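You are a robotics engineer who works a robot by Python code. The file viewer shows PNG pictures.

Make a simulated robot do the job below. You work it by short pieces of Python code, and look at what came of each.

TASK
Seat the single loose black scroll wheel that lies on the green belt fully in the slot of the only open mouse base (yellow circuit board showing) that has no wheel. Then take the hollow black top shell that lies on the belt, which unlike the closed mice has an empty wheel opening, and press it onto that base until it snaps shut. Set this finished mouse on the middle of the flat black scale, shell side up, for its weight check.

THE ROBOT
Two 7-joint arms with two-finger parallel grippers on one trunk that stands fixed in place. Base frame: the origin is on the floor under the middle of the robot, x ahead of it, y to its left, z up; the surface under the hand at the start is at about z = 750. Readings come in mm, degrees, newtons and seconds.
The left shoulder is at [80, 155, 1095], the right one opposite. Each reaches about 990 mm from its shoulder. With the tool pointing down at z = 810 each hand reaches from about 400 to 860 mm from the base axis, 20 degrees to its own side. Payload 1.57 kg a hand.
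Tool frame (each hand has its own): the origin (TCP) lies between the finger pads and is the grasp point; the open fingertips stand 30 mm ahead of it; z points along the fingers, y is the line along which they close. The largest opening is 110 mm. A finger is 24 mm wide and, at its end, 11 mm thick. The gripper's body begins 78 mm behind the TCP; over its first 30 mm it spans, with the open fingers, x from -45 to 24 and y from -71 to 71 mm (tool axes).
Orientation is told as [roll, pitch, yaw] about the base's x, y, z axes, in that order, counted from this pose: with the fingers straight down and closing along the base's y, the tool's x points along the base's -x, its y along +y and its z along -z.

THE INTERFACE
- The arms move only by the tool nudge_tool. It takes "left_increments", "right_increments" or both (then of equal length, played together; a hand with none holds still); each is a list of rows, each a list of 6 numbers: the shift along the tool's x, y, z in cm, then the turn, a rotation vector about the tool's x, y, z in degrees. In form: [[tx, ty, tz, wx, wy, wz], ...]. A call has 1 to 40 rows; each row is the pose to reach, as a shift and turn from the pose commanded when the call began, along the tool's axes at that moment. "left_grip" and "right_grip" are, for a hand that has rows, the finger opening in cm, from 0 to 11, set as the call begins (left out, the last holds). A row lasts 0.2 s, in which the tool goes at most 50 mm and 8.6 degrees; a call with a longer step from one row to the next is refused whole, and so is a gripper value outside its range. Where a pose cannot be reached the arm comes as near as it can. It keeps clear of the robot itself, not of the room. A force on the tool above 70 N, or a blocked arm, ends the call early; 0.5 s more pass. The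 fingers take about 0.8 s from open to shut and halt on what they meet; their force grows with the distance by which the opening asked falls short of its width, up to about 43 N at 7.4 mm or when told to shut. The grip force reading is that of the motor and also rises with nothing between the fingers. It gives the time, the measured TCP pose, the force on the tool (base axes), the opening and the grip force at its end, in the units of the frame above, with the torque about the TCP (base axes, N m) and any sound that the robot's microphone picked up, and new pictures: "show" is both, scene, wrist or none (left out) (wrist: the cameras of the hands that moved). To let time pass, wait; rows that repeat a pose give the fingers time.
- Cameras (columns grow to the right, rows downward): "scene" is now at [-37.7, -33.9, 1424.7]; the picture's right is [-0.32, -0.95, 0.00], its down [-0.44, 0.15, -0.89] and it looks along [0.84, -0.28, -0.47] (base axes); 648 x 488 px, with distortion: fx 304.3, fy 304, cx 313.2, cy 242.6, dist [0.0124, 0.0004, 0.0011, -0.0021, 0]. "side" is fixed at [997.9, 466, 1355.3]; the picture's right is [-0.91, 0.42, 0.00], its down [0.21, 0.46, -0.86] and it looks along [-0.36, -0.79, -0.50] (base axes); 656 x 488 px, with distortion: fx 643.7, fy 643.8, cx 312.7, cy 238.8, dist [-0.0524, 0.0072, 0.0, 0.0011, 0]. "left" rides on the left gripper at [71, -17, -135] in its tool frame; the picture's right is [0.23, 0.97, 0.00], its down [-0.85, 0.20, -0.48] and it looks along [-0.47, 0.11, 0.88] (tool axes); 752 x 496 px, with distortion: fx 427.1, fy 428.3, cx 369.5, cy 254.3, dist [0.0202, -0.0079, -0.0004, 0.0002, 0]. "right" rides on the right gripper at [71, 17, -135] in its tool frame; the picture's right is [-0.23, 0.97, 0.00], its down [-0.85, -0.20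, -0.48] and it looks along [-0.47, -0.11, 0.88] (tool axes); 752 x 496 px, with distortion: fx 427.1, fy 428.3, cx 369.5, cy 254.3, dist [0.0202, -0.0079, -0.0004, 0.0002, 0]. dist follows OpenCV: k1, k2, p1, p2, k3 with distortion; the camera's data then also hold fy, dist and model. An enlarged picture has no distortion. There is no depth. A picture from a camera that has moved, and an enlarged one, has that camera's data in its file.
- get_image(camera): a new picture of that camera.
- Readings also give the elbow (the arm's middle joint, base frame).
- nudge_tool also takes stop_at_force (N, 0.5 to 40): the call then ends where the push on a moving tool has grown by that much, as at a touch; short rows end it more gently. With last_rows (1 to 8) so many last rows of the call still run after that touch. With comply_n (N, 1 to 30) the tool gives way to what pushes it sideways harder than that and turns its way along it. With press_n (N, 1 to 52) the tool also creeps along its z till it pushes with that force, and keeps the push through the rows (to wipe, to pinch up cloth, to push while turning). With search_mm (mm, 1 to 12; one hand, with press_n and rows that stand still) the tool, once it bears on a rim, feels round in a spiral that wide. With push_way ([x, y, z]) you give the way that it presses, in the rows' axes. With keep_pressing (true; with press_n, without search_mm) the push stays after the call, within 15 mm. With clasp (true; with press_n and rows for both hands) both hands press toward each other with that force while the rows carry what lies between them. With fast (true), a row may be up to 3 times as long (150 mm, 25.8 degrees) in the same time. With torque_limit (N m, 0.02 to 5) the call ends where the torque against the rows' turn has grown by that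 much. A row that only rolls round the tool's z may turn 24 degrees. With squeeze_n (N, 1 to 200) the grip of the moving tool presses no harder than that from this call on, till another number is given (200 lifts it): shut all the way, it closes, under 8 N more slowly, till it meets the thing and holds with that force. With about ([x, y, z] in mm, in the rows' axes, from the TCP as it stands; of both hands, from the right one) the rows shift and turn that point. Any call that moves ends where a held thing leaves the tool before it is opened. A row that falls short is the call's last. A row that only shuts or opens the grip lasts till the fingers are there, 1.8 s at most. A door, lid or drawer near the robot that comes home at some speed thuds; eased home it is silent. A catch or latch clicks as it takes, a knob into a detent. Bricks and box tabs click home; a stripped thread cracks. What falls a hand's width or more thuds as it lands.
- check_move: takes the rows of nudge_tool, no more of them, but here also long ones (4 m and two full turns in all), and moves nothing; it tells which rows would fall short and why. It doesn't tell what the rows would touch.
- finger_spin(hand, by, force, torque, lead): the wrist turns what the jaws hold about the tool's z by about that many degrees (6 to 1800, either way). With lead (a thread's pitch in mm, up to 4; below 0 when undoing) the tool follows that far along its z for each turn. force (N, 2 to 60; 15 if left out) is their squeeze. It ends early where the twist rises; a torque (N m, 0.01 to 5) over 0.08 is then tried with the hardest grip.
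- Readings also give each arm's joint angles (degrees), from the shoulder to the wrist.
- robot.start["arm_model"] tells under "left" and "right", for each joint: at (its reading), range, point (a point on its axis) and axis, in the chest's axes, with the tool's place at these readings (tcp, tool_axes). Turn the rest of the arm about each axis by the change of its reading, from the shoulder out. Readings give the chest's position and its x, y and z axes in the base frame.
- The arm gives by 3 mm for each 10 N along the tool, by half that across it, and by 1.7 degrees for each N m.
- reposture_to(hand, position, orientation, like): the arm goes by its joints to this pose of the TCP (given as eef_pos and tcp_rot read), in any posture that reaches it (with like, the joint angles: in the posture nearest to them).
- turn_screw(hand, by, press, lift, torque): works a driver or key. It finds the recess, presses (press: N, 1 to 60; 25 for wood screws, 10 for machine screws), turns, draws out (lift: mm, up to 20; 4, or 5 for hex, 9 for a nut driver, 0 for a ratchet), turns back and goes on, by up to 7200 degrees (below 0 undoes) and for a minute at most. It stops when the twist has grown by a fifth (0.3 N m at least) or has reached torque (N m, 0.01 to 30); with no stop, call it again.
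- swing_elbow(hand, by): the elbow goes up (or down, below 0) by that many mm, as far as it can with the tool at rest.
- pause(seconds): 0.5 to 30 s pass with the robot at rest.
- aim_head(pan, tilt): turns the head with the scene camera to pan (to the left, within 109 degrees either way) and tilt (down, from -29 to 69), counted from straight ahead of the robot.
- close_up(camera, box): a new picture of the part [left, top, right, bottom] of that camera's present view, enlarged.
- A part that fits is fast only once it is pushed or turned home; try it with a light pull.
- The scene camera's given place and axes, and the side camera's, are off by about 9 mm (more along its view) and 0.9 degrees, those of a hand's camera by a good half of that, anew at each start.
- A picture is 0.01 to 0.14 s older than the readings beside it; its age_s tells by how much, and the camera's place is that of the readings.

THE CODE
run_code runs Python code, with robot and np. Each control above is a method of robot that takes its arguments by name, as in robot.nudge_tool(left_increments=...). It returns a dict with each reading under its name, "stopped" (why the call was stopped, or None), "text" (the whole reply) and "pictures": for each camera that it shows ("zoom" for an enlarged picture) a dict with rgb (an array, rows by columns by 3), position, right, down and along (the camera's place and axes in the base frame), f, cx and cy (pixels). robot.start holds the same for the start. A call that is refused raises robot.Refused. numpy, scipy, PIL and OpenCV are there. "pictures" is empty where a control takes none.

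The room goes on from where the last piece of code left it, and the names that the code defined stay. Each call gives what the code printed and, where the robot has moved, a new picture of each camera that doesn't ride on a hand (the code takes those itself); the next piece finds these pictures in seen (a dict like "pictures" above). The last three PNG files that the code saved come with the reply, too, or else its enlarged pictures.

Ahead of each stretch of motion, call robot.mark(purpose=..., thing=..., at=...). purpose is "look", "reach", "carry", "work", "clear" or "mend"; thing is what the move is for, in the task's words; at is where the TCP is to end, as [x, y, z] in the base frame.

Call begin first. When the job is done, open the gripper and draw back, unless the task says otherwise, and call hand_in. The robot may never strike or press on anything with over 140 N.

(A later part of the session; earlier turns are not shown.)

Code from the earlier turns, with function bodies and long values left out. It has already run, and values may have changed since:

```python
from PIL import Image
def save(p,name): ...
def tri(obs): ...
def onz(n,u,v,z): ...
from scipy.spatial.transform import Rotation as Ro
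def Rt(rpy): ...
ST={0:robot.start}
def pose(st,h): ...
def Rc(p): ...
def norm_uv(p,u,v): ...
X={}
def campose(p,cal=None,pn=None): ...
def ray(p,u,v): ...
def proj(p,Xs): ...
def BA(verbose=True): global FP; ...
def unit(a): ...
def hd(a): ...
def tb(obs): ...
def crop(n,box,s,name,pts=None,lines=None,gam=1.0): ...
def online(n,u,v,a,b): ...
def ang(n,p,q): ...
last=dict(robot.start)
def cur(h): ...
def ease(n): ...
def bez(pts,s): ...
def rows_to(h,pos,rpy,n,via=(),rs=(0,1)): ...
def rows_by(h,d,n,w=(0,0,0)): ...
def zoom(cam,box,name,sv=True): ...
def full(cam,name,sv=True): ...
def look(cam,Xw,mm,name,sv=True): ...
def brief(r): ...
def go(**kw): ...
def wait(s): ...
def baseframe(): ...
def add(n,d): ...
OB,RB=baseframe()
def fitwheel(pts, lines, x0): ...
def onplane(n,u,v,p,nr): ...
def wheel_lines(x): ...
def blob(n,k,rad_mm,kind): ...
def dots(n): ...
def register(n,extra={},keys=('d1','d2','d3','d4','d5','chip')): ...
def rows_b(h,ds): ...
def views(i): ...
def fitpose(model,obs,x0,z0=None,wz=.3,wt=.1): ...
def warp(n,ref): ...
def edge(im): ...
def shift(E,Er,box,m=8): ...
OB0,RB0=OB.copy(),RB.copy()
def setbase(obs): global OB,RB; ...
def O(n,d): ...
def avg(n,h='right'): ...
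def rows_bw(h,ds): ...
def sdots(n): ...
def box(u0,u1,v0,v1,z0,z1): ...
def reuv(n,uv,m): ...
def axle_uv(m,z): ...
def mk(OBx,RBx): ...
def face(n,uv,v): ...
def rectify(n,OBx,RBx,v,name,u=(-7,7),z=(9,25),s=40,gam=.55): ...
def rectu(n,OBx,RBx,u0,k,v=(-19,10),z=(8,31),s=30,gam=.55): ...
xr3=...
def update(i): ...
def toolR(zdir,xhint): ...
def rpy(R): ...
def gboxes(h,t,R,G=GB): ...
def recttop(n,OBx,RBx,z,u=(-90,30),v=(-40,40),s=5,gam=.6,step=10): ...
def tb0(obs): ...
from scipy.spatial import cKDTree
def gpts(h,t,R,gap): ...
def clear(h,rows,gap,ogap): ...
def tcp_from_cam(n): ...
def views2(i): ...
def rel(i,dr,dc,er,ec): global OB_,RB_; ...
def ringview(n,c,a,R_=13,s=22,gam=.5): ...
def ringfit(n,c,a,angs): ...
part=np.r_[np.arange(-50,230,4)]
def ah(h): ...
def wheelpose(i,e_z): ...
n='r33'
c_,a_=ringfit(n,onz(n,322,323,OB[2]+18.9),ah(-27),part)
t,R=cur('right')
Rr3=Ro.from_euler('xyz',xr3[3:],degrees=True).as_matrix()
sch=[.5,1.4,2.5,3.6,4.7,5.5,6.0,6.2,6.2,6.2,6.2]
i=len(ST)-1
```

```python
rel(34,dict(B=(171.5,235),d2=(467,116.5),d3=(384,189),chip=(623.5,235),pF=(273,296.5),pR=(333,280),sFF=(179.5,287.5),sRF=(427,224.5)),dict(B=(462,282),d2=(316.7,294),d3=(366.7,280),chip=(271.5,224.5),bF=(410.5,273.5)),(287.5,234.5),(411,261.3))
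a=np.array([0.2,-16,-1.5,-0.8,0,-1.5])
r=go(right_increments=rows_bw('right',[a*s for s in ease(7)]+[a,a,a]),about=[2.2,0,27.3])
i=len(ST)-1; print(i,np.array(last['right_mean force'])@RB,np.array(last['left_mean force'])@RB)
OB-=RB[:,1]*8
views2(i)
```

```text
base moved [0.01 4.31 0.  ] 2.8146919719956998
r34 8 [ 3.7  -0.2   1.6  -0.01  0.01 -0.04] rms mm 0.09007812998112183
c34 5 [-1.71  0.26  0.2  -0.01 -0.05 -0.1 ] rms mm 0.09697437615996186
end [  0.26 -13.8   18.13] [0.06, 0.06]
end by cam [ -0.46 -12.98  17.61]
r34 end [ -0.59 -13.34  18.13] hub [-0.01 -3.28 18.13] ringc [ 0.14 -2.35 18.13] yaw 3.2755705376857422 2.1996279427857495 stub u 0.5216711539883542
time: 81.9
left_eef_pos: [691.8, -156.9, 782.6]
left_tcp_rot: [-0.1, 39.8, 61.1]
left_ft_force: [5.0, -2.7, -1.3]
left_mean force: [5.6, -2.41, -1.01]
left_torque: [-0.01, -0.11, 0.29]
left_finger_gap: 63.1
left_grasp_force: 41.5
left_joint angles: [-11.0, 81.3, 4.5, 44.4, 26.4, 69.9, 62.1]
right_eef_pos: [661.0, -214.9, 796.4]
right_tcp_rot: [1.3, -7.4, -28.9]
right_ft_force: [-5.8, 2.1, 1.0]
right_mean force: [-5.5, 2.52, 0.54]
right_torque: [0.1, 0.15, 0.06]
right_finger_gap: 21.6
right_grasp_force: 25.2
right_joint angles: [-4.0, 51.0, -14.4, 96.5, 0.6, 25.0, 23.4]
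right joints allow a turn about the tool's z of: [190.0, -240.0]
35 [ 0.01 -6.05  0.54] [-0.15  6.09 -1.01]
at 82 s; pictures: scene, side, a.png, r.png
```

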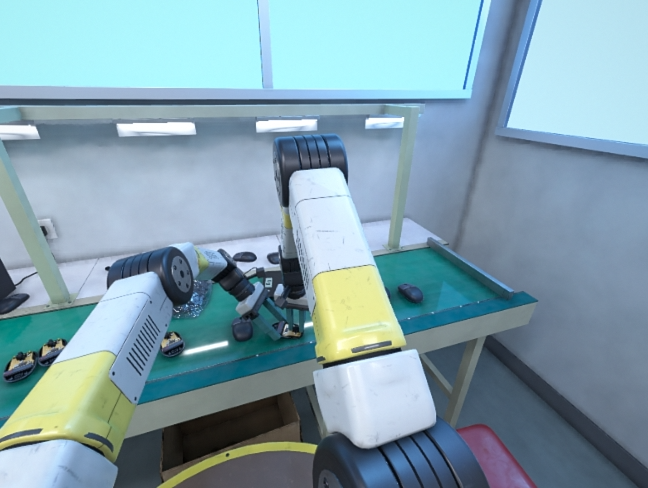

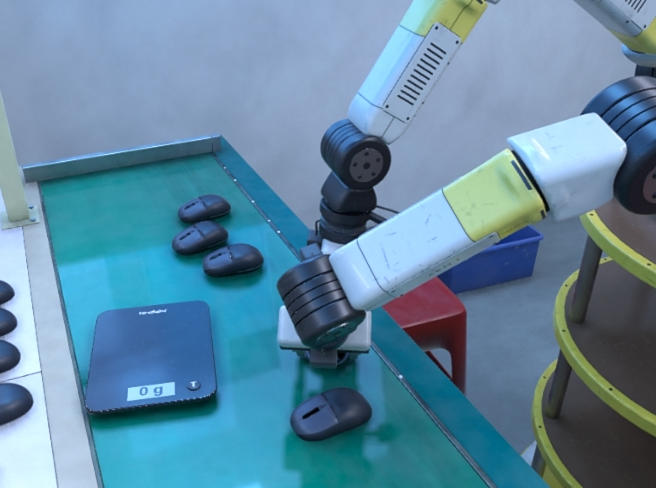

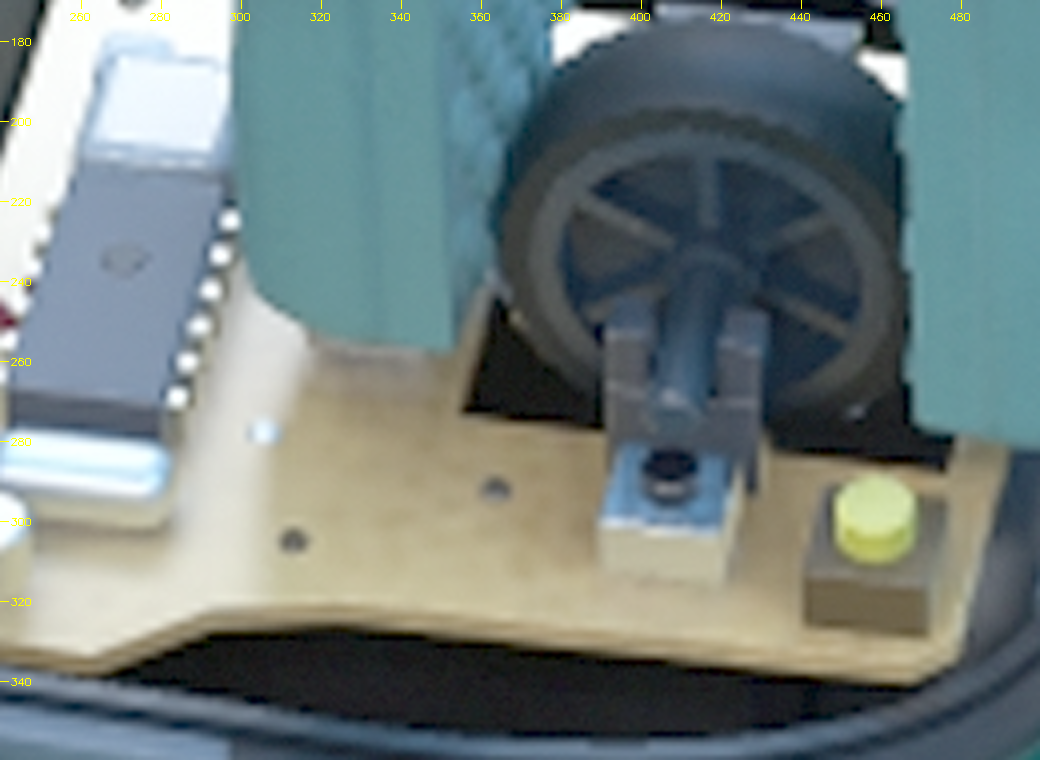

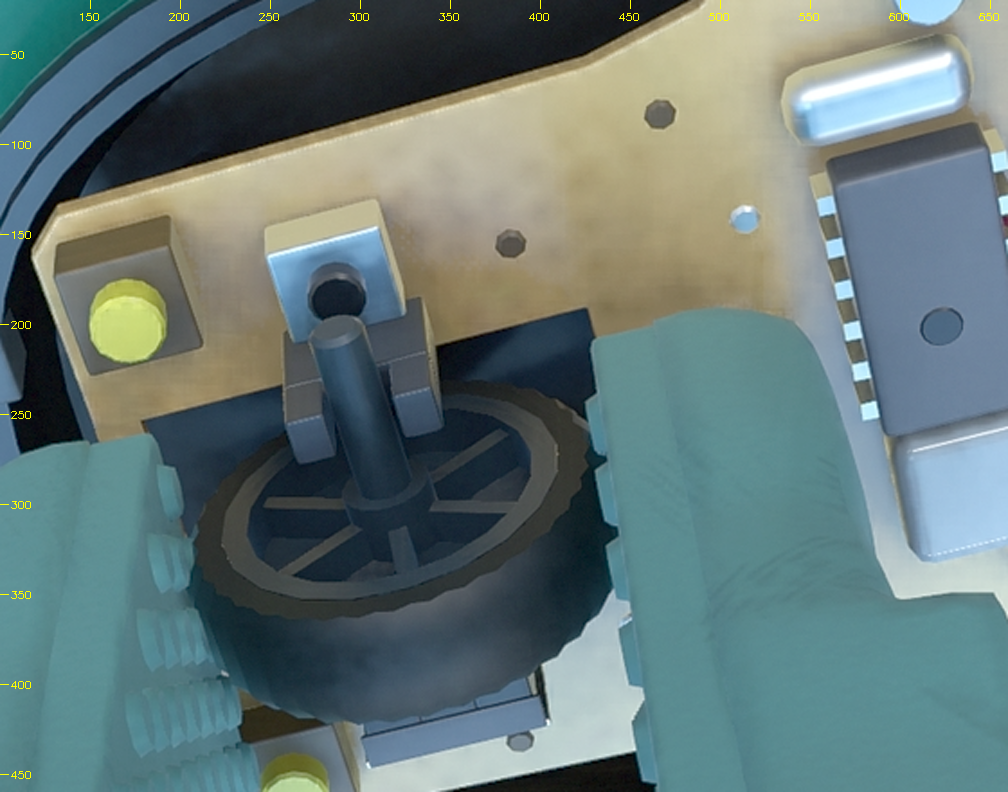

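```python
a=np.array([0.1,-8.7,-0.7,-0.4,0,-1.2])
r=go(right_increments=rows_bw('right',[a*s for s in ease(5)]+[a,a,a]),about=[2.2,0,27.3])
i=len(ST)-1; print(i,np.array(last['right_mean force'])@RB,np.array(last['left_mean force'])@RB)
OB-=RB[:,1]*5
views2(i)
```

```text
time: 83.6
left_eef_pos: [687.4, -155.5, 780.6]
left_tcp_rot: [0.4, 40.0, 60.3]
left_ft_force: [-2.6, 1.7, 0.4]
left_mean force: [-2.79, 1.53, -0.31]
left_torque: [-0.03, -0.01, -0.25]
left_finger_gap: 63.1
left_grasp_force: 41.4
left_joint angles: [-11.0, 81.7, 4.5, 43.6, 26.0, 71.2, 61.8]
right_eef_pos: [655.2, -213.4, 795.4]
right_tcp_rot: [1.2, -7.8, -30.1]
right_ft_force: [4.1, -1.8, 0.5]
right_mean force: [2.68, -1.38, 0.47]
right_torque: [-0.06, -0.07, 0.05]
right_finger_gap: 21.6
right_grasp_force: 25.1
right_joint angles: [-5.1, 50.7, -15.2, 97.9, 0.9, 23.9, 24.7]
right joints allow a turn about the tool's z of: [190.0, -250.0]
36 [0.13 3.01 0.47] [-0.22 -3.17 -0.31]
at 84 s; pictures: scene, side, a.png, r.png
```

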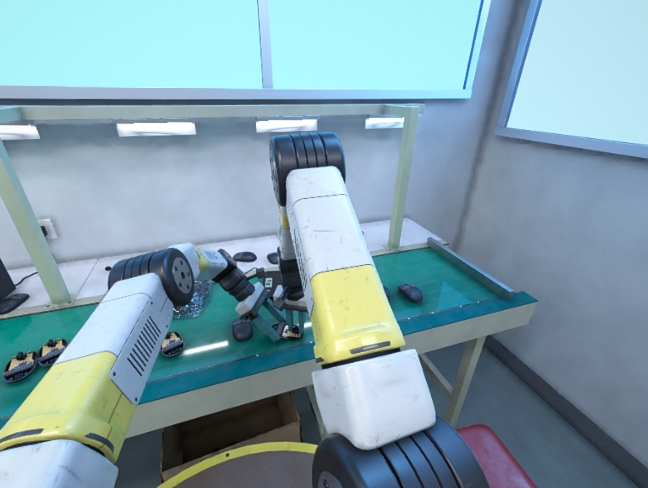

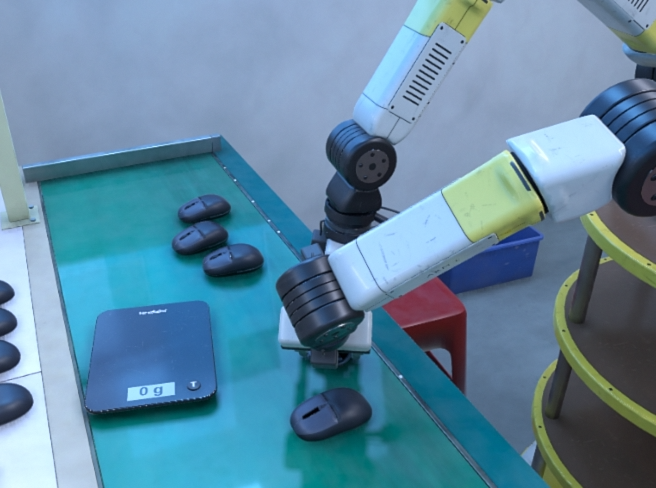

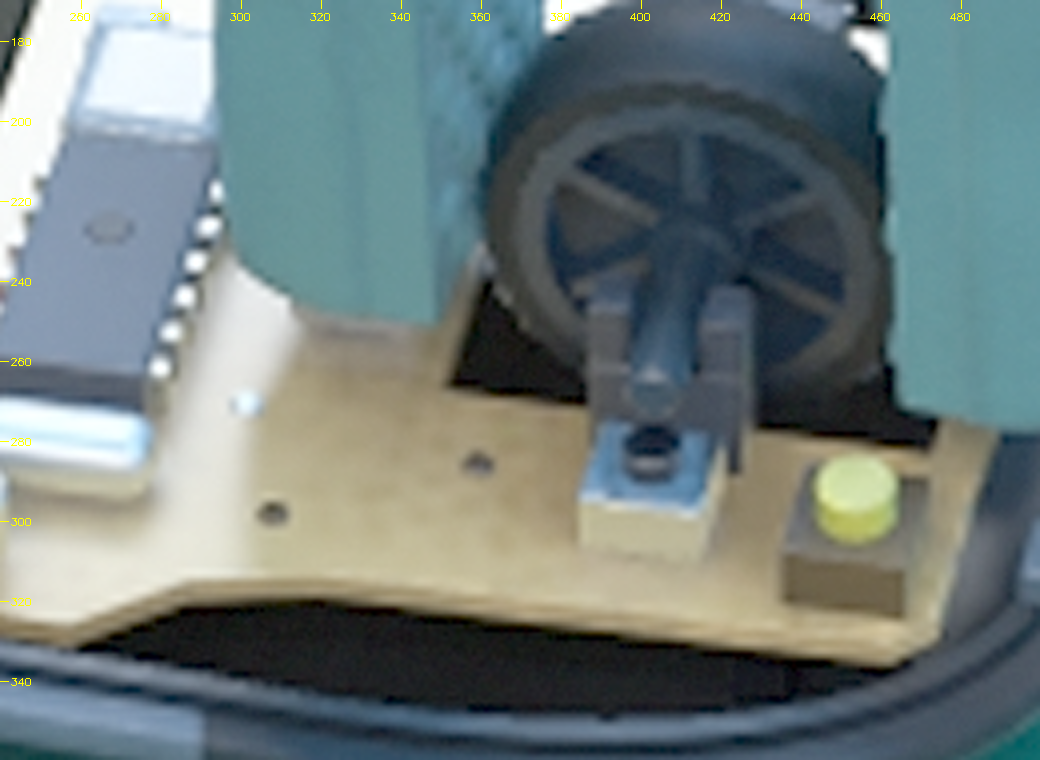

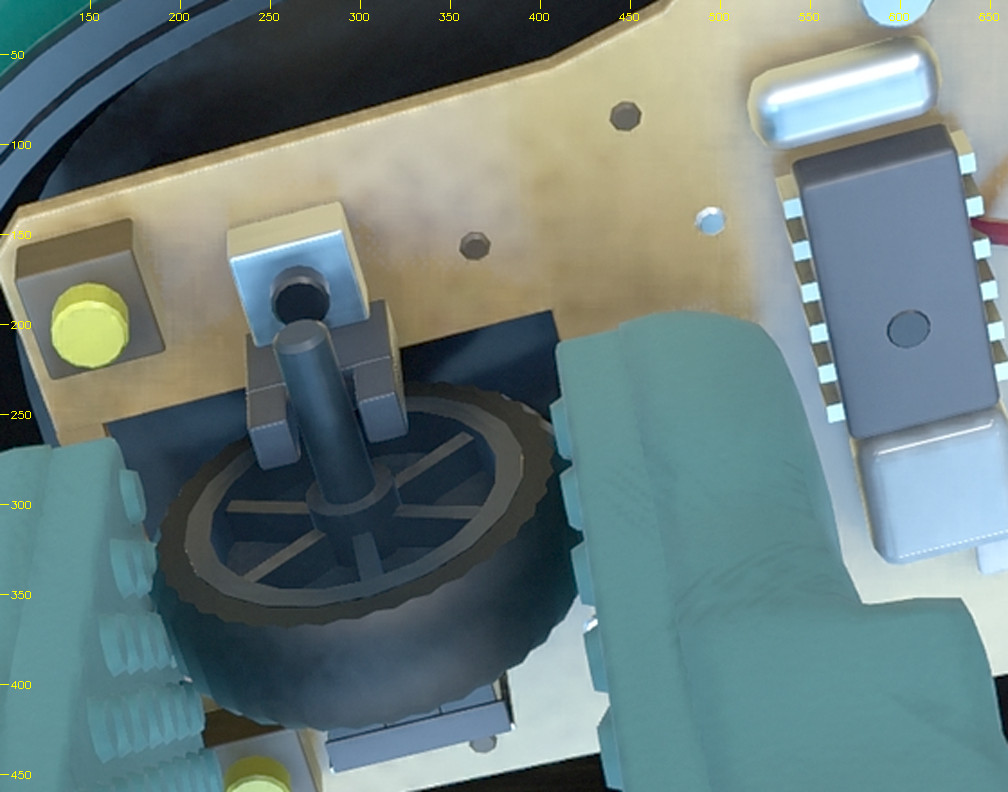

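```python
t,R=cur('right')
robot.mark(purpose='clear',thing='seated scroll wheel',at=[float(v) for v in (t+RB@[0,-1,40]).round(1)])
r=go(right_increments=rows_b('right',[[0,1.5,0],[0,2.8,0]]))
r=go(right_increments=rows_b('right',[[0,0,0],[0,0,0],[0,0,.3],[0,-.3,4],[1,-1.5,14],[3,-3,27],[5,-4,37],[6,-4,40]]),right_grip=3.2)
i=len(ST)-1; print(i)
look('right',OB+RB@[-5,0,15],80,f'r{i}',False); look('left',OB+RB@[0,0,15],60,f'l{i}',False); look('scene',OB+RB@[-15,-4,14],110,f'c{i}')
crop(f'r{i}',[100,20,660,460],1.8,'r',gam=.65); crop(f'l{i}',[100,20,660,460],1.8,'l',gam=.6)
```

```text
time: 84.2
left_eef_pos: [688.6, -155.6, 782.4]
left_tcp_rot: [0.5, 40.0, 60.4]
left_ft_force: [0.5, 0.9, -1.2]
left_torque: [0.0, 0.03, -0.19]
left_finger_gap: 63.1
left_grasp_force: 41.3
left_joint angles: [-11.0, 81.8, 4.5, 43.5, 26.0, 71.2, 61.9]
right_eef_pos: [656.9, -214.0, 795.2]
right_tcp_rot: [1.3, -7.6, -29.9]
right_ft_force: [-1.0, -0.3, 3.4]
right_torque: [0.06, 0.0, 0.18]
right_finger_gap: 21.6
right_grasp_force: 25.5
right_joint angles: [-4.9, 50.8, -15.1, 97.5, 0.9, 24.3, 24.5]
right joints allow a turn about the tool's z of: [190.0, -250.0]
time: 86.6
left_eef_pos: [689.1, -155.9, 782.6]
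left_tcp_rot: [0.1, 39.9, 60.7]
left_ft_force: [0.2, -0.2, -0.3]
left_torque: [-0.03, -0.01, 0.01]
left_finger_gap: 63.1
left_grasp_force: 40.8
left_joint angles: [-11.0, 81.6, 4.5, 43.9, 26.2, 70.7, 62.0]
right_eef_pos: [652.7, -217.4, 834.2]
right_tcp_rot: [1.3, -7.4, -30.3]
right_ft_force: [-0.2, 0.0, 0.2]
right_torque: [0.03, 0.03, 0.0]
right_finger_gap: 31.6
right_grasp_force: 0.1
right_joint angles: [-5.9, 45.9, -16.0, 99.2, 0.5, 27.5, 24.7]
right joints allow a turn about the tool's z of: [190.0, -250.0]
38
at 87 s; pictures: scene, side, c38.png, r.png, l.png
```

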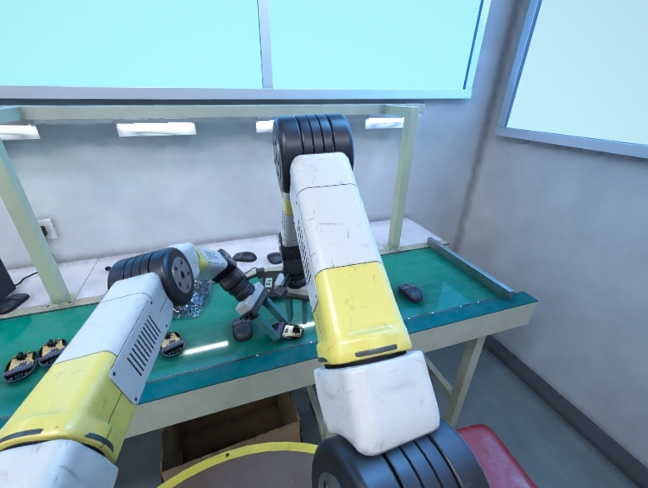

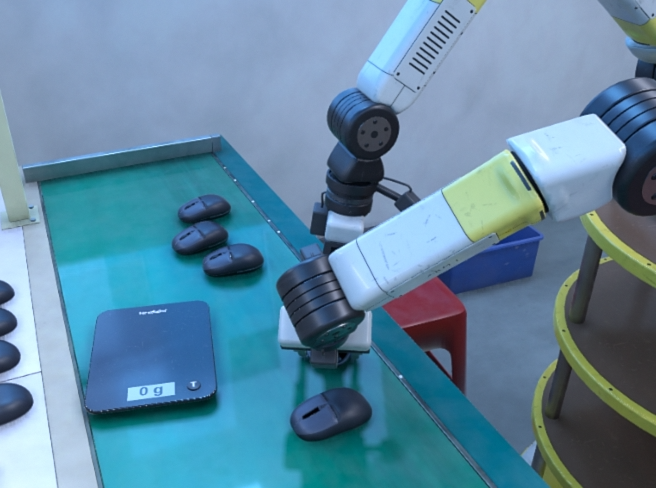

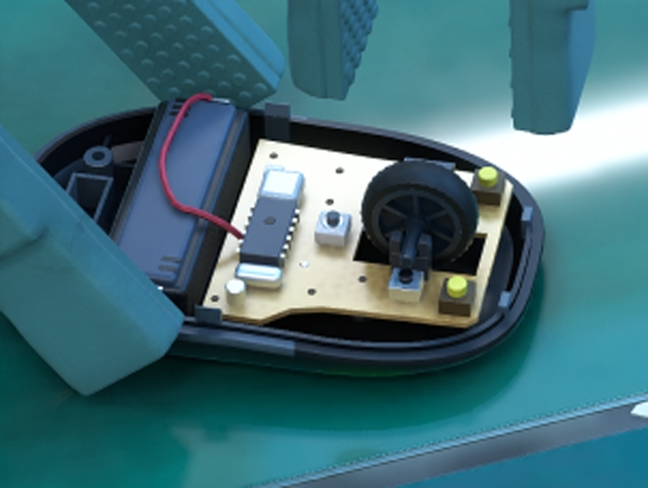

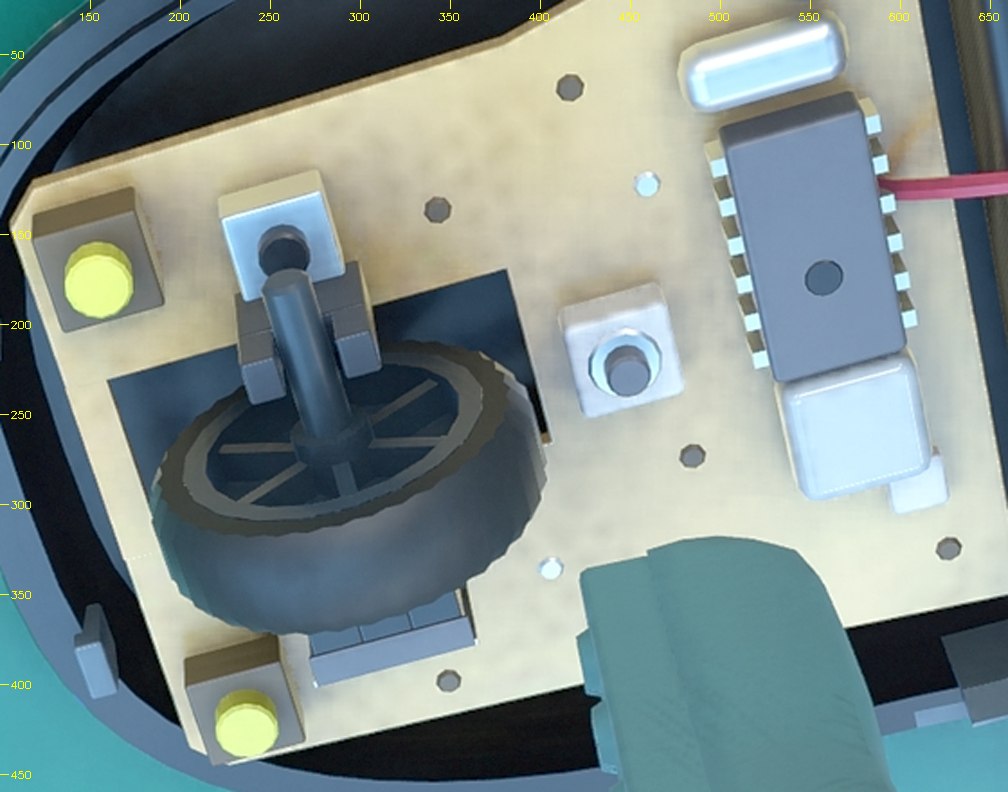

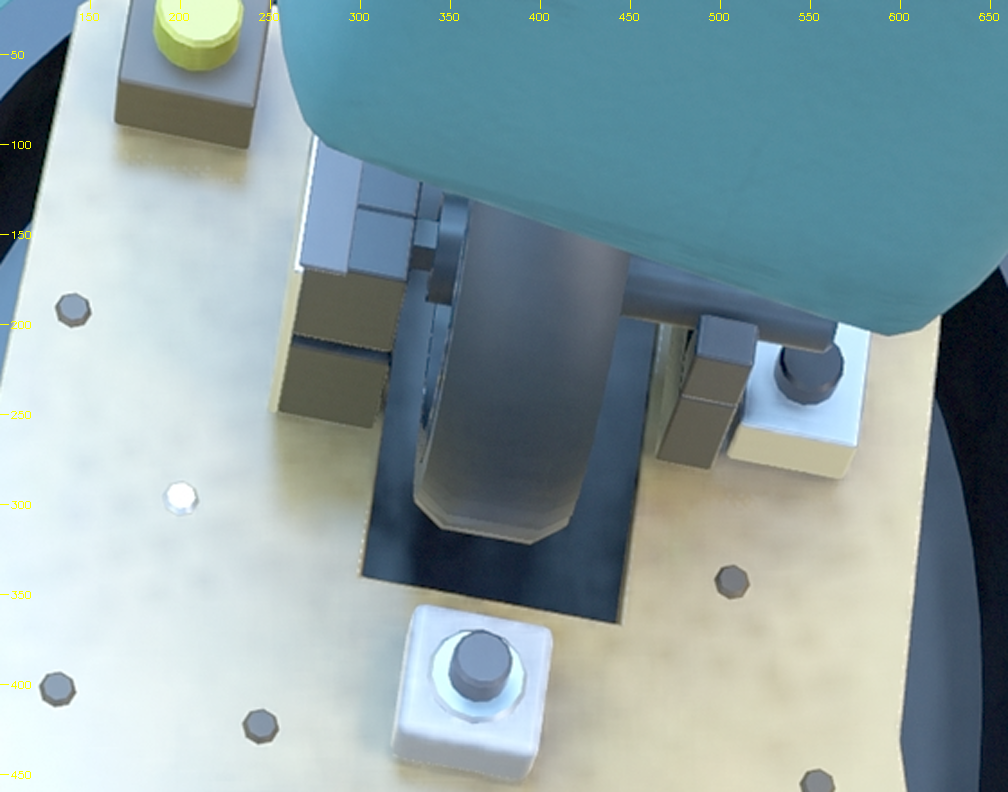

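```python
SK=['oF1','oF2','oR1','oR2','dpi','sc1','sc2']
for k in SK+['D1','D2','D3','D4','T']: print(k,X[k])
hs=hd(X['sc2']-X['sc1'])-90; print('shell heading',hs,hd(X['oF1']+X['oF2']-2*X['dpi']))
RS=Ro.from_euler('z',hs,degrees=True).as_matrix(); OS=np.r_[np.mean([X[k] for k in SK[:4]],0)[:2],OB0[2]]
ims=[recttop(n,OS,RS,1.0,u=(-95,35),v=(-45,45),s=4.5) for n in ['lsh','ssh','csh']]
look('side',OS+[-28,0,10],130,'ssh2',False); ims.append(recttop('ssh2',OS,RS,1.0,u=(-95,35),v=(-45,45),s=4.5))
Image.fromarray(np.vstack([np.hstack(ims[:2]),np.hstack(ims[2:])])).save('a.png')
zs=np.mean([X[k][2] for k in ['D1','D2','D3','D4']]); hsc=hd(X['D1']+X['D4']-X['D2']-X['D3']); RC=Ro.from_euler('z',hsc,degrees=True).as_matrix(); OC=np.r_[np.mean([X[k] for k in ['D1','D2','D3','D4']],0)[:2],zs]
print(OC,hsc)
Image.fromarray(np.hstack([recttop(n,OC,RC,0,u=(-110,110),v=(-230,40),s=2.6,step=20) for n in ['ssc','csc']])).save('b.png')
look('side',[730,-451,765],130,'sm')
```

```text
oF1 [771.05 -63.54 764.2 ]
oF2 [770.82 -57.31 764.5 ]
oR1 [749.06 -64.09 771.81]
oR2 [749.07 -56.6  771.66]
dpi [743.11 -60.41 774.08]
sc1 [736.46 -88.14 767.68]
sc2 [736.7  -32.36 767.02]
D1 [ 959.59 -201.18  767.84]
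D2 [ 900.55 -187.1   767.75]
D3 [ 906.02 -163.52  767.75]
D4 [ 964.79 -177.12  768.07]
T [ 879.23 -169.14  770.54]
shell heading -0.2464750086985532 -0.0250053483953878
[ 932.74 -182.23  767.85] -13.225300989861006
at 87 s; pictures: a.png, b.png, sm.png
```

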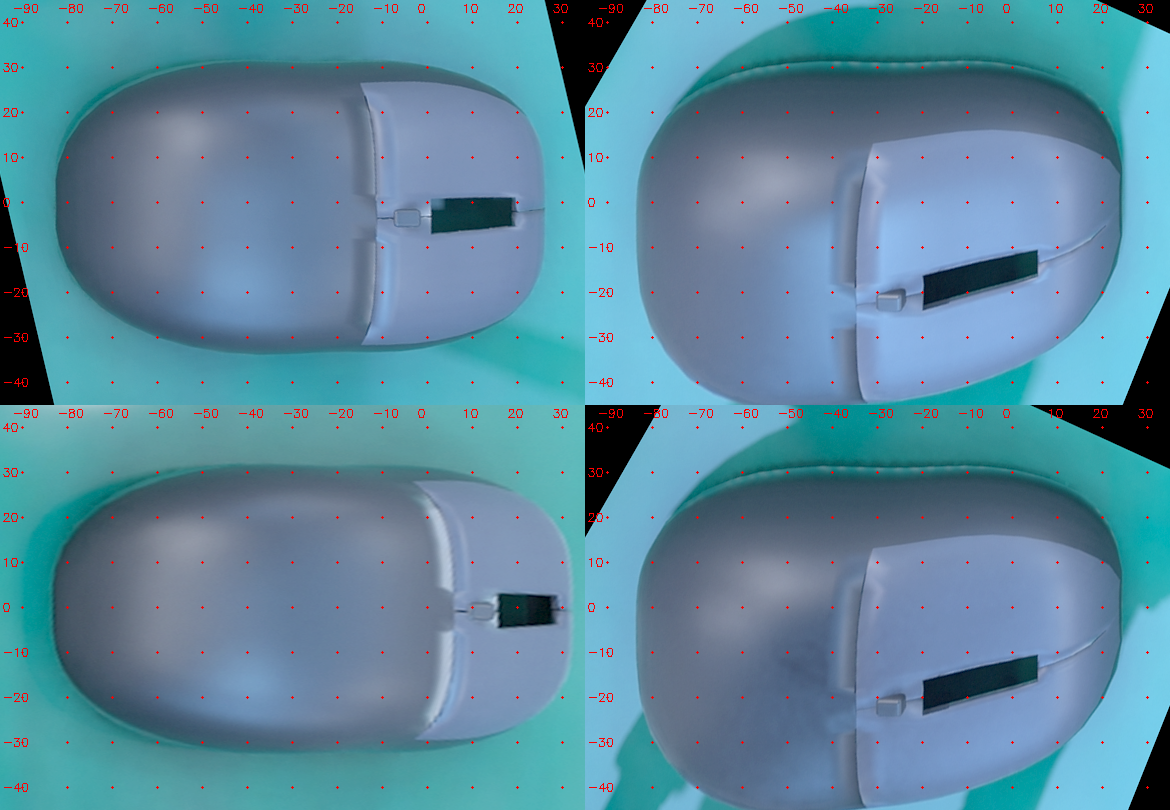

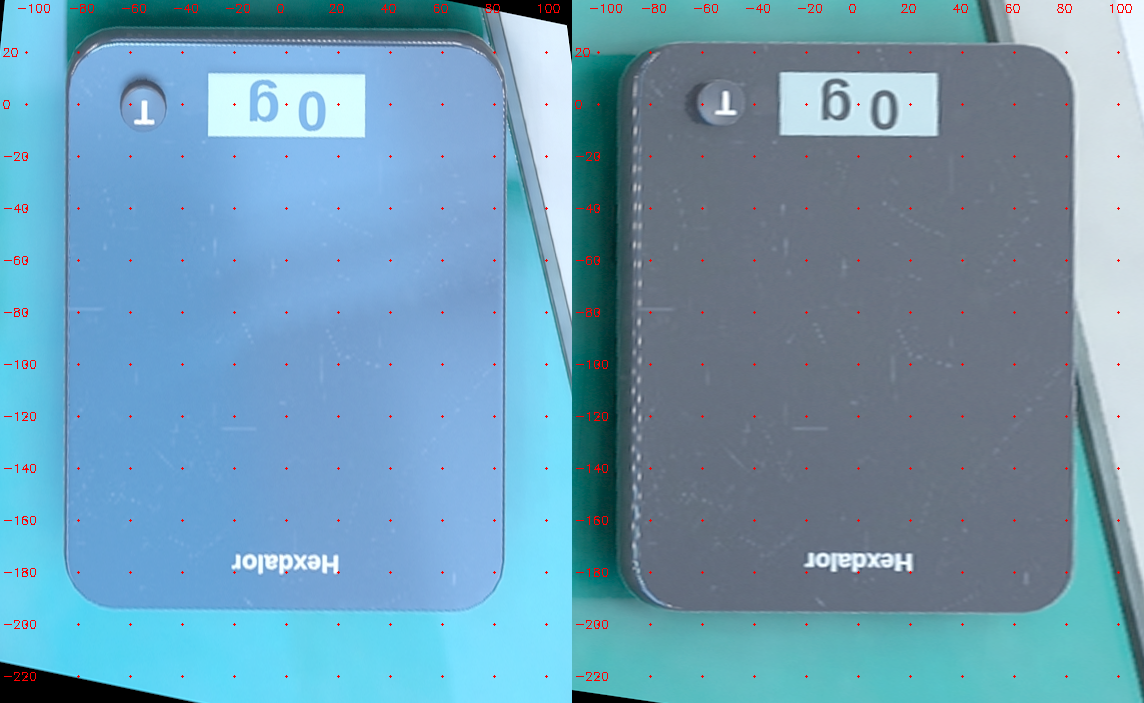

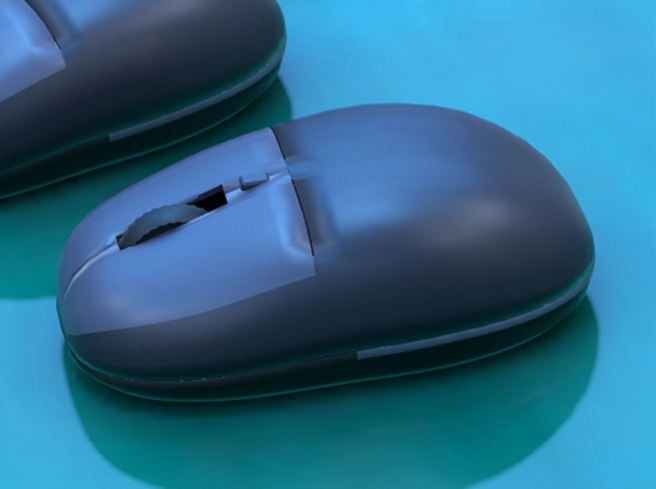

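```python
SC=OC+RC@[-0.5,-85.5,0]; print(SC,X['mdpi'],X['mc'])
SM={k:(X[k]-OS)@RS for k in SK}
be=np.radians(27); Rg=toolR([np.sin(be),0,-np.cos(be)],[-1,0,0]); tg=np.array([-39,0,2.0])-12*Rg[:,0]-30*Rg[:,2]; print(tg,Rg)
Rz_=lambda h:Ro.from_euler('z',h,degrees=True).as_matrix()
RM=Rz_(-13); OM=SC+RM@[30,0,10]
seq=[(OS+RS@tg+[0,0,45],RS@Rg),(OS+RS@tg,RS@Rg)]
for h,s in [(-20,.15),(-45,.4),(-70,.6),(-95,.85)]: seq.append(((1-s)*(OS+RS@tg)+s*(OB+RB@tg)+[0,0,55],Rz_(h)@Rg))
seq+=[(OB+RB@tg+[0,0,45],RB@Rg),(OB+RB@tg+[0,0,10],RB@Rg)]
for h,s in [(-100,.15),(-75,.4),(-50,.6),(-30,.85)]: seq.append(((1-s)*(OB+RB@tg)+s*(OM+RM@tg)+[0,0,55],Rz_(h)@Rg))
seq+=[(OM+RM@tg+[0,0,30],RM@Rg),(OM+RM@tg,RM@Rg)]
print(robot.check_move(right_increments=sum([rows_to('right',p,R,1) for p,R in seq],[]),left_increments=rows_to('left',[610,230,930],[0,5,35],1)*len(seq))['text'])
tl_,Rl_=cur('left'); park=np.array([610,230,930.])
rowsL=[[0.]*6]*3+rows_to('left',park,[0,5,35],15,via=[tl_-Rl_[:,2]*110,[680,150,930]],rs=(.2,1)); 
tr_,Rr_=cur('right'); pre=OS+RS@tg+[-8,0,36]
rowsR=[[0.]*6]*9+rows_to('right',pre,RS@Rg,13,via=[tr_+[0,20,30],pre+[-15,-20,45]])
rowsL+=[rowsL[-1]]*(len(rowsR)-len(rowsL))
print(robot.check_move(left_increments=rowsL,right_increments=rowsR)['text'],last['left_elbow'],last['right_elbow'])
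def at(h,rw): p0,Ra=cur(h); return p0+Ra@np.array(rw[:3])*10,Ra@Ro.from_rotvec(np.radians(rw[3:])).as_matrix()
for a,b in zip(rowsL,rowsR):
    (t1,R1),(t2,R2)=at('left',a),at('right',b); A,an=gpts('left',t1,R1,85); B,bn=gpts('right',t2,R2,85); d,j=cKDTree(B).query(A); k=d.argmin()
    w1,w2=t1-243*R1[:,2],t2-243*R2[:,2]; s=np.linspace(0,.5,20)[:,None]
    f1=w1+(np.array([80,155,1300])-w1)*s; f2=w2+(np.array([80,-155,1500])-w2)*s
    m=(abs((A-OS)@RS[:,0]+30)<58)&(abs((A-OS)@RS[:,1])<37)
    print(round(d[k]),an[k],bn[j[k]],round(cKDTree(B).query(f1)[0].min()-50),round(cKDTree(f2).query(f1)[0].min()-100),round(A[m,2].min()-OS[2]) if m.any() else None,round(B[:,2].min()-OS[2]))
```

```text
[ 912.69 -265.35  767.85] [ 741.87 -451.64  785.06] [ 740.4  -423.38  776.72]
[-41.93   0.    34.18] [[-0.89  0.    0.45]
 [ 0.    1.    0.  ]
 [-0.45  0.   -0.89]]
every row is in reach
every row is in reach [467.0, 80.8, 1127.9] [384.5, -172.2, 1339.1]
19 cam rail 107 123 65 53
19 cam rail 107 123 65 53
19 cam rail 107 123 65 53
22 cam rail 109 125 68 53
30 f1 f1 116 130 67 53
28 f1 f1 128 141 69 53
34 f1 f1 144 156 78 53
58 f1 f1 163 176 79 53
90 f1 f1 185 201 82 53
124 f1 f1 209 221 100 54
157 f1 rail 231 234 None 58
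186 f1 rail 249 243 None 62
207 cam j6 258 247 None 67
213 cam j6 258 246 None 71
210 cam j6 252 240 None 72
202 cam j6 241 230 None 71
190 cam j6 230 220 None 67
178 cam j6 222 211 None 60
170 cam j6 218 204 None 53
166 cam j6 214 201 None 46
164 cam j6 213 199 None 40
164 cam j6 213 199 None 38
at 87 s; pictures: scene, side
```

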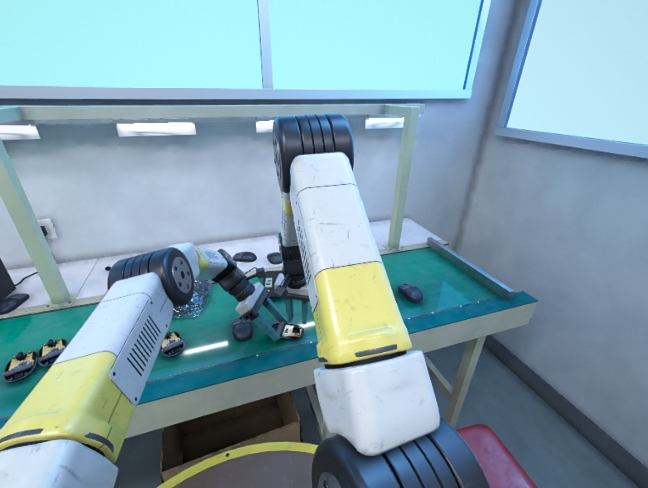

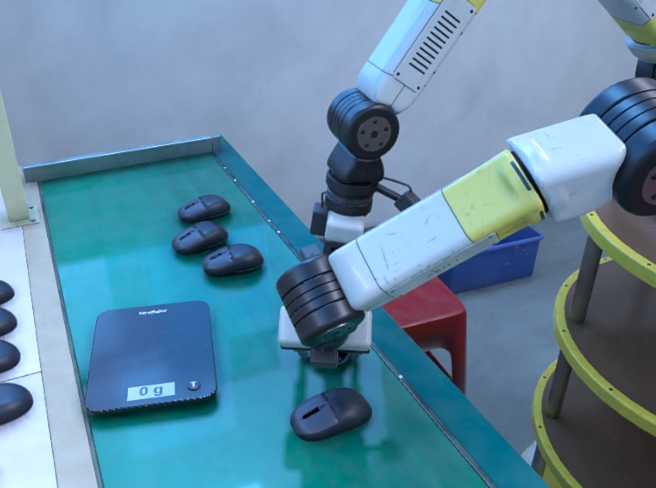

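```python
robot.mark(purpose='clear',thing='open mouse base with its wheel seated',at=[610,230,930])
r=go(left_increments=[[0.]*6]*4+rows_to('left',park,[0,5,35],15,via=[tl_-Rl_[:,2]*110,[680,150,930]],rs=(.2,1)),left_grip=8.6)
assert not r['stopped']
robot.mark(purpose='reach',thing='hollow black top shell',at=[float(v) for v in (OS+RS@tg).round(1)])
tr_,Rr_=cur('right'); pre=OS+RS@tg+[-6,0,30]
r=go(right_increments=rows_to('right',pre,RS@Rg,12,via=[tr_+[0,30,25],pre+[-15,-10,50]]),right_grip=8.6)
i=len(ST)-1; print(i)
look('right',OS+[-28,0,12],170,f'r{i}'); look('side',OB+RB@[-28,0,10],130,f's{i}'); look('scene',OB+RB@[-28,0,10],140,f'c{i}')
```

```text
Traceback (most recent call last):
  File "code86", line 3, in <module>
    r=go(left_increments=[[0.]*6]*4+rows_to('left',park,[0,5,35],15,via=[tl_-Rl_[:,2]*110,[680,150,930]],rs=(.2,1)),left_grip=8.6)
  File "code22", line 5, in go
    r=robot.nudge_tool(**kw); last.update(r); ST[len(ST)]=dict(last); brief(r); return r
Refused: row 12 steps farther than a row can; nothing moved
at 87 s; pictures: scene, side
```

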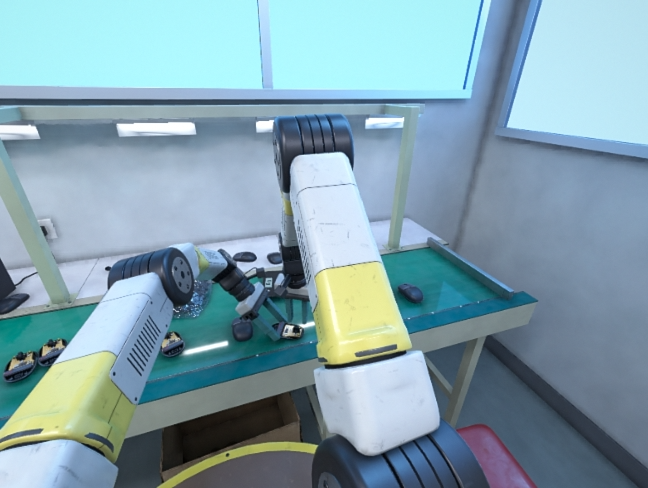

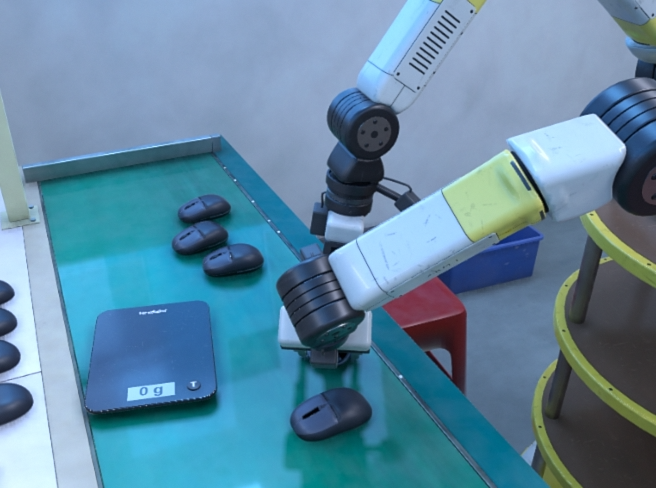

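```python
robot.mark(purpose='clear',thing='open mouse base with its wheel seated',at=[610,230,930])
r=go(left_increments=[[0.]*6]*4+rows_to('left',park,[0,5,35],18,via=[tl_-Rl_[:,2]*110,[680,150,930]],rs=(.2,1)),left_grip=8.6)
assert not r['stopped']
look('side',OB+RB@[-28,0,10],130,'s39'); look('scene',OB+RB@[-28,0,10],140,'c39'); look('right',OB+RB@[-28,0,10],140,'r39',False); look('side',OB+RB@[0,0,15],65,'s39w',False)
robot.mark(purpose='reach',thing='hollow black top shell',at=[float(v) for v in (OS+RS@tg).round(1)])
tr_,Rr_=cur('right'); pre=OS+RS@tg+[-6,0,30]
r=go(right_increments=rows_to('right',pre,RS@Rg,12,via=[tr_+[0,30,25],pre+[-15,-10,50]]),right_grip=8.6)
i=len(ST)-1; print(i)
look('right',OS+[-28,0,12],170,f'r{i}')
```

```text
time: 92.7
left_eef_pos: [609.8, 230.4, 927.2]
left_tcp_rot: [-0.4, 5.3, 35.0]
left_ft_force: [-0.3, 0.3, 0.0]
left_torque: [-0.03, 0.01, 0.02]
left_finger_gap: 85.9
left_grasp_force: 0.1
left_joint angles: [1.7, 36.7, -8.9, 95.5, -1.4, 51.2, 27.3]
right_eef_pos: [652.6, -216.9, 834.0]
right_tcp_rot: [1.2, -7.5, -30.3]
right_ft_force: [-0.4, -0.1, -0.1]
right_torque: [0.02, -0.01, 0.0]
right_finger_gap: 31.6
right_grasp_force: 0.0
right_joint angles: [-5.9, 46.1, -16.0, 99.1, 0.5, 27.6, 24.7]
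left joints allow a turn about the tool's z of: [240.0, -190.0]
time: 95.6
left_eef_pos: [609.5, 230.5, 927.4]
left_tcp_rot: [-0.4, 5.2, 35.0]
left_ft_force: [0.4, 0.4, -0.5]
left_torque: [0.02, 0.0, -0.01]
left_finger_gap: 85.9
left_grasp_force: 0.0
left_joint angles: [1.7, 36.6, -8.9, 95.6, -1.4, 51.1, 27.3]
right_eef_pos: [710.1, -58.9, 814.5]
right_tcp_rot: [0.3, -26.9, -0.3]
right_ft_force: [0.1, 0.5, 0.3]
right_torque: [0.01, -0.01, -0.03]
right_finger_gap: 86.4
right_grasp_force: 0.0
right_joint angles: [-22.5, 52.9, -18.0, 101.5, -8.8, 2.3, 21.4]
right joints allow a turn about the tool's z of: [230.0, -260.0]
40
at 96 s; pictures: scene, side, s39.png, c39.png, r40.png
```

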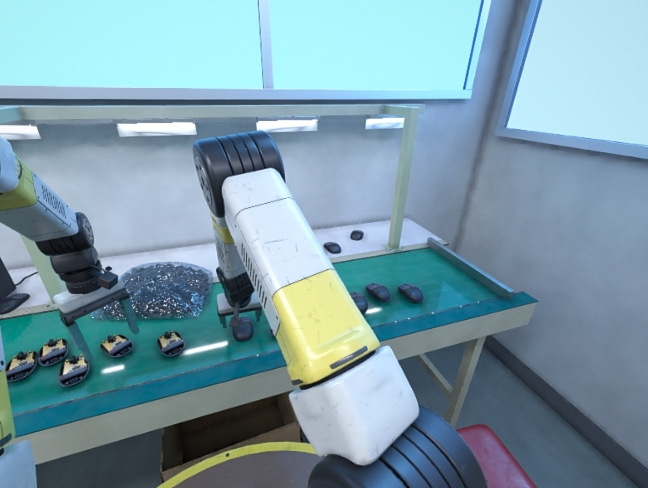

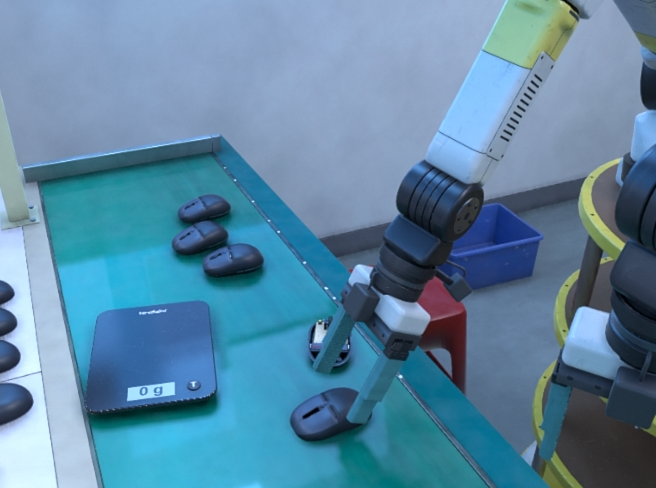

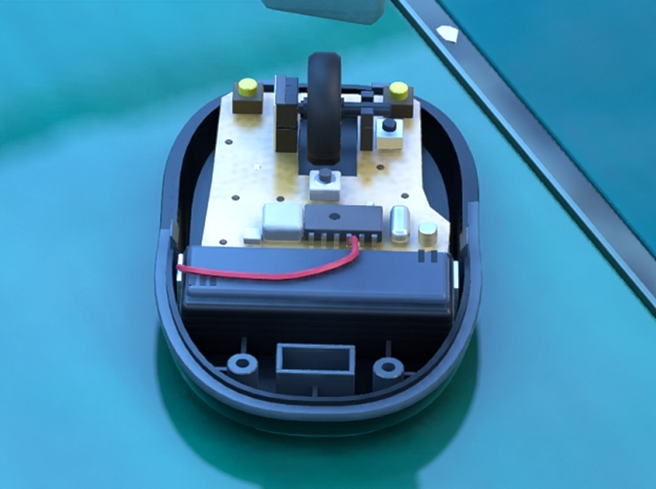

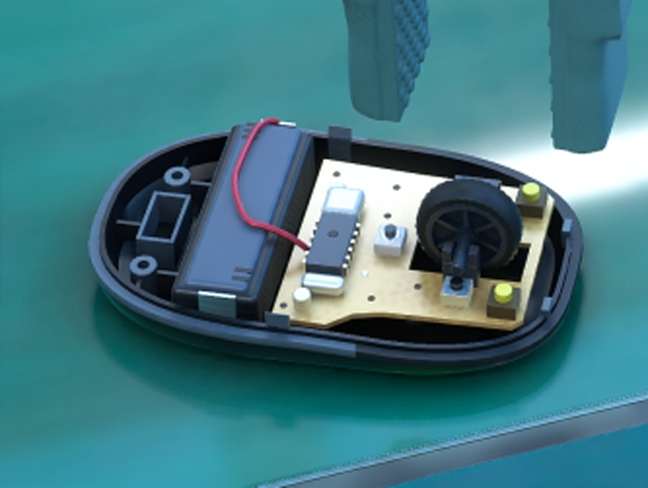

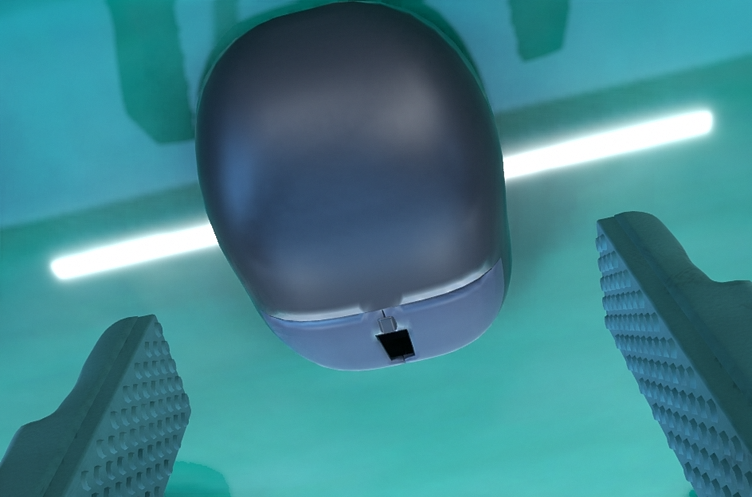

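```python
ds=dict(A=(248,84),B=(398.5,88),bF=(389,123),bC=(325,174),d1=(228.5,142),d2=(405,196),d3=(380.5,167.5),d5=(235.5,197.5),d6=(223,242),chip=(334.5,216.5),postE=(242,363),postF=(388,368))
dc=dict(A=(530,190),B=(503,291),bC=(390,230),d2=(371.5,298.5),d3=(418,287),d5=(396,187),d6=(336,174),d7=(283,305),chip=(332.5,233.5),postE=(176,176),postF=(143,265))
setbase(O('s39',ds)); print(OB)
setbase(O('s39',ds)+O('c39',dc)); print(OB)
register('s39',ds,keys=()); register('c39',dc,keys=())
print('axle end',tb([('s39',388,109),('c39',456,273)]),'wheel v',(onplane('s39',323.5,108,OB,RB[:,0])-OB)@RB)
crop('s39w',[150,60,520,400],2.6,'a',gam=.6)
look('right',OS+[-12,0,20],75,'r40b',False); crop('r40b',[0,0,752,496],1.4,'b',gam=.8,pts=[X[k] for k in SK])
t,R=cur('right')
look('side',OS+[-30,0,25],150,'s40',False); crop('s40',[0,0,656,489],1.5,'c',gam=.8,pts=[X[k] for k in SK]+[t+R@[a*11.6,b*44,29.9] for a in(1,-1) for b in (1,-1)])
```

```text
base [ 3.1  21.65  0.  ] [   0.     -0.   -117.11] 0.333567323019059
[ 658.29 -213.71  748.86]
base [ 3.02 21.62  0.  ] [   0.     -0.   -117.04] 0.36123148076530853
[ 658.33 -213.63  748.86]
s39 12 [ 0.14 -0.9   0.52 -0.06 -0.02 -0.07] rms mm 0.09488527177493322
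c39 11 [-0.42  0.16  0.02  0.01  0.04  0.03] rms mm 0.10252063679088914
axle end (array([  0.27, -13.71,  18.01]), [0.46, 0.46]) wheel v [ 0.   -0.25 18.52]
at 96 s; pictures: a.png, b.png, c.png
```

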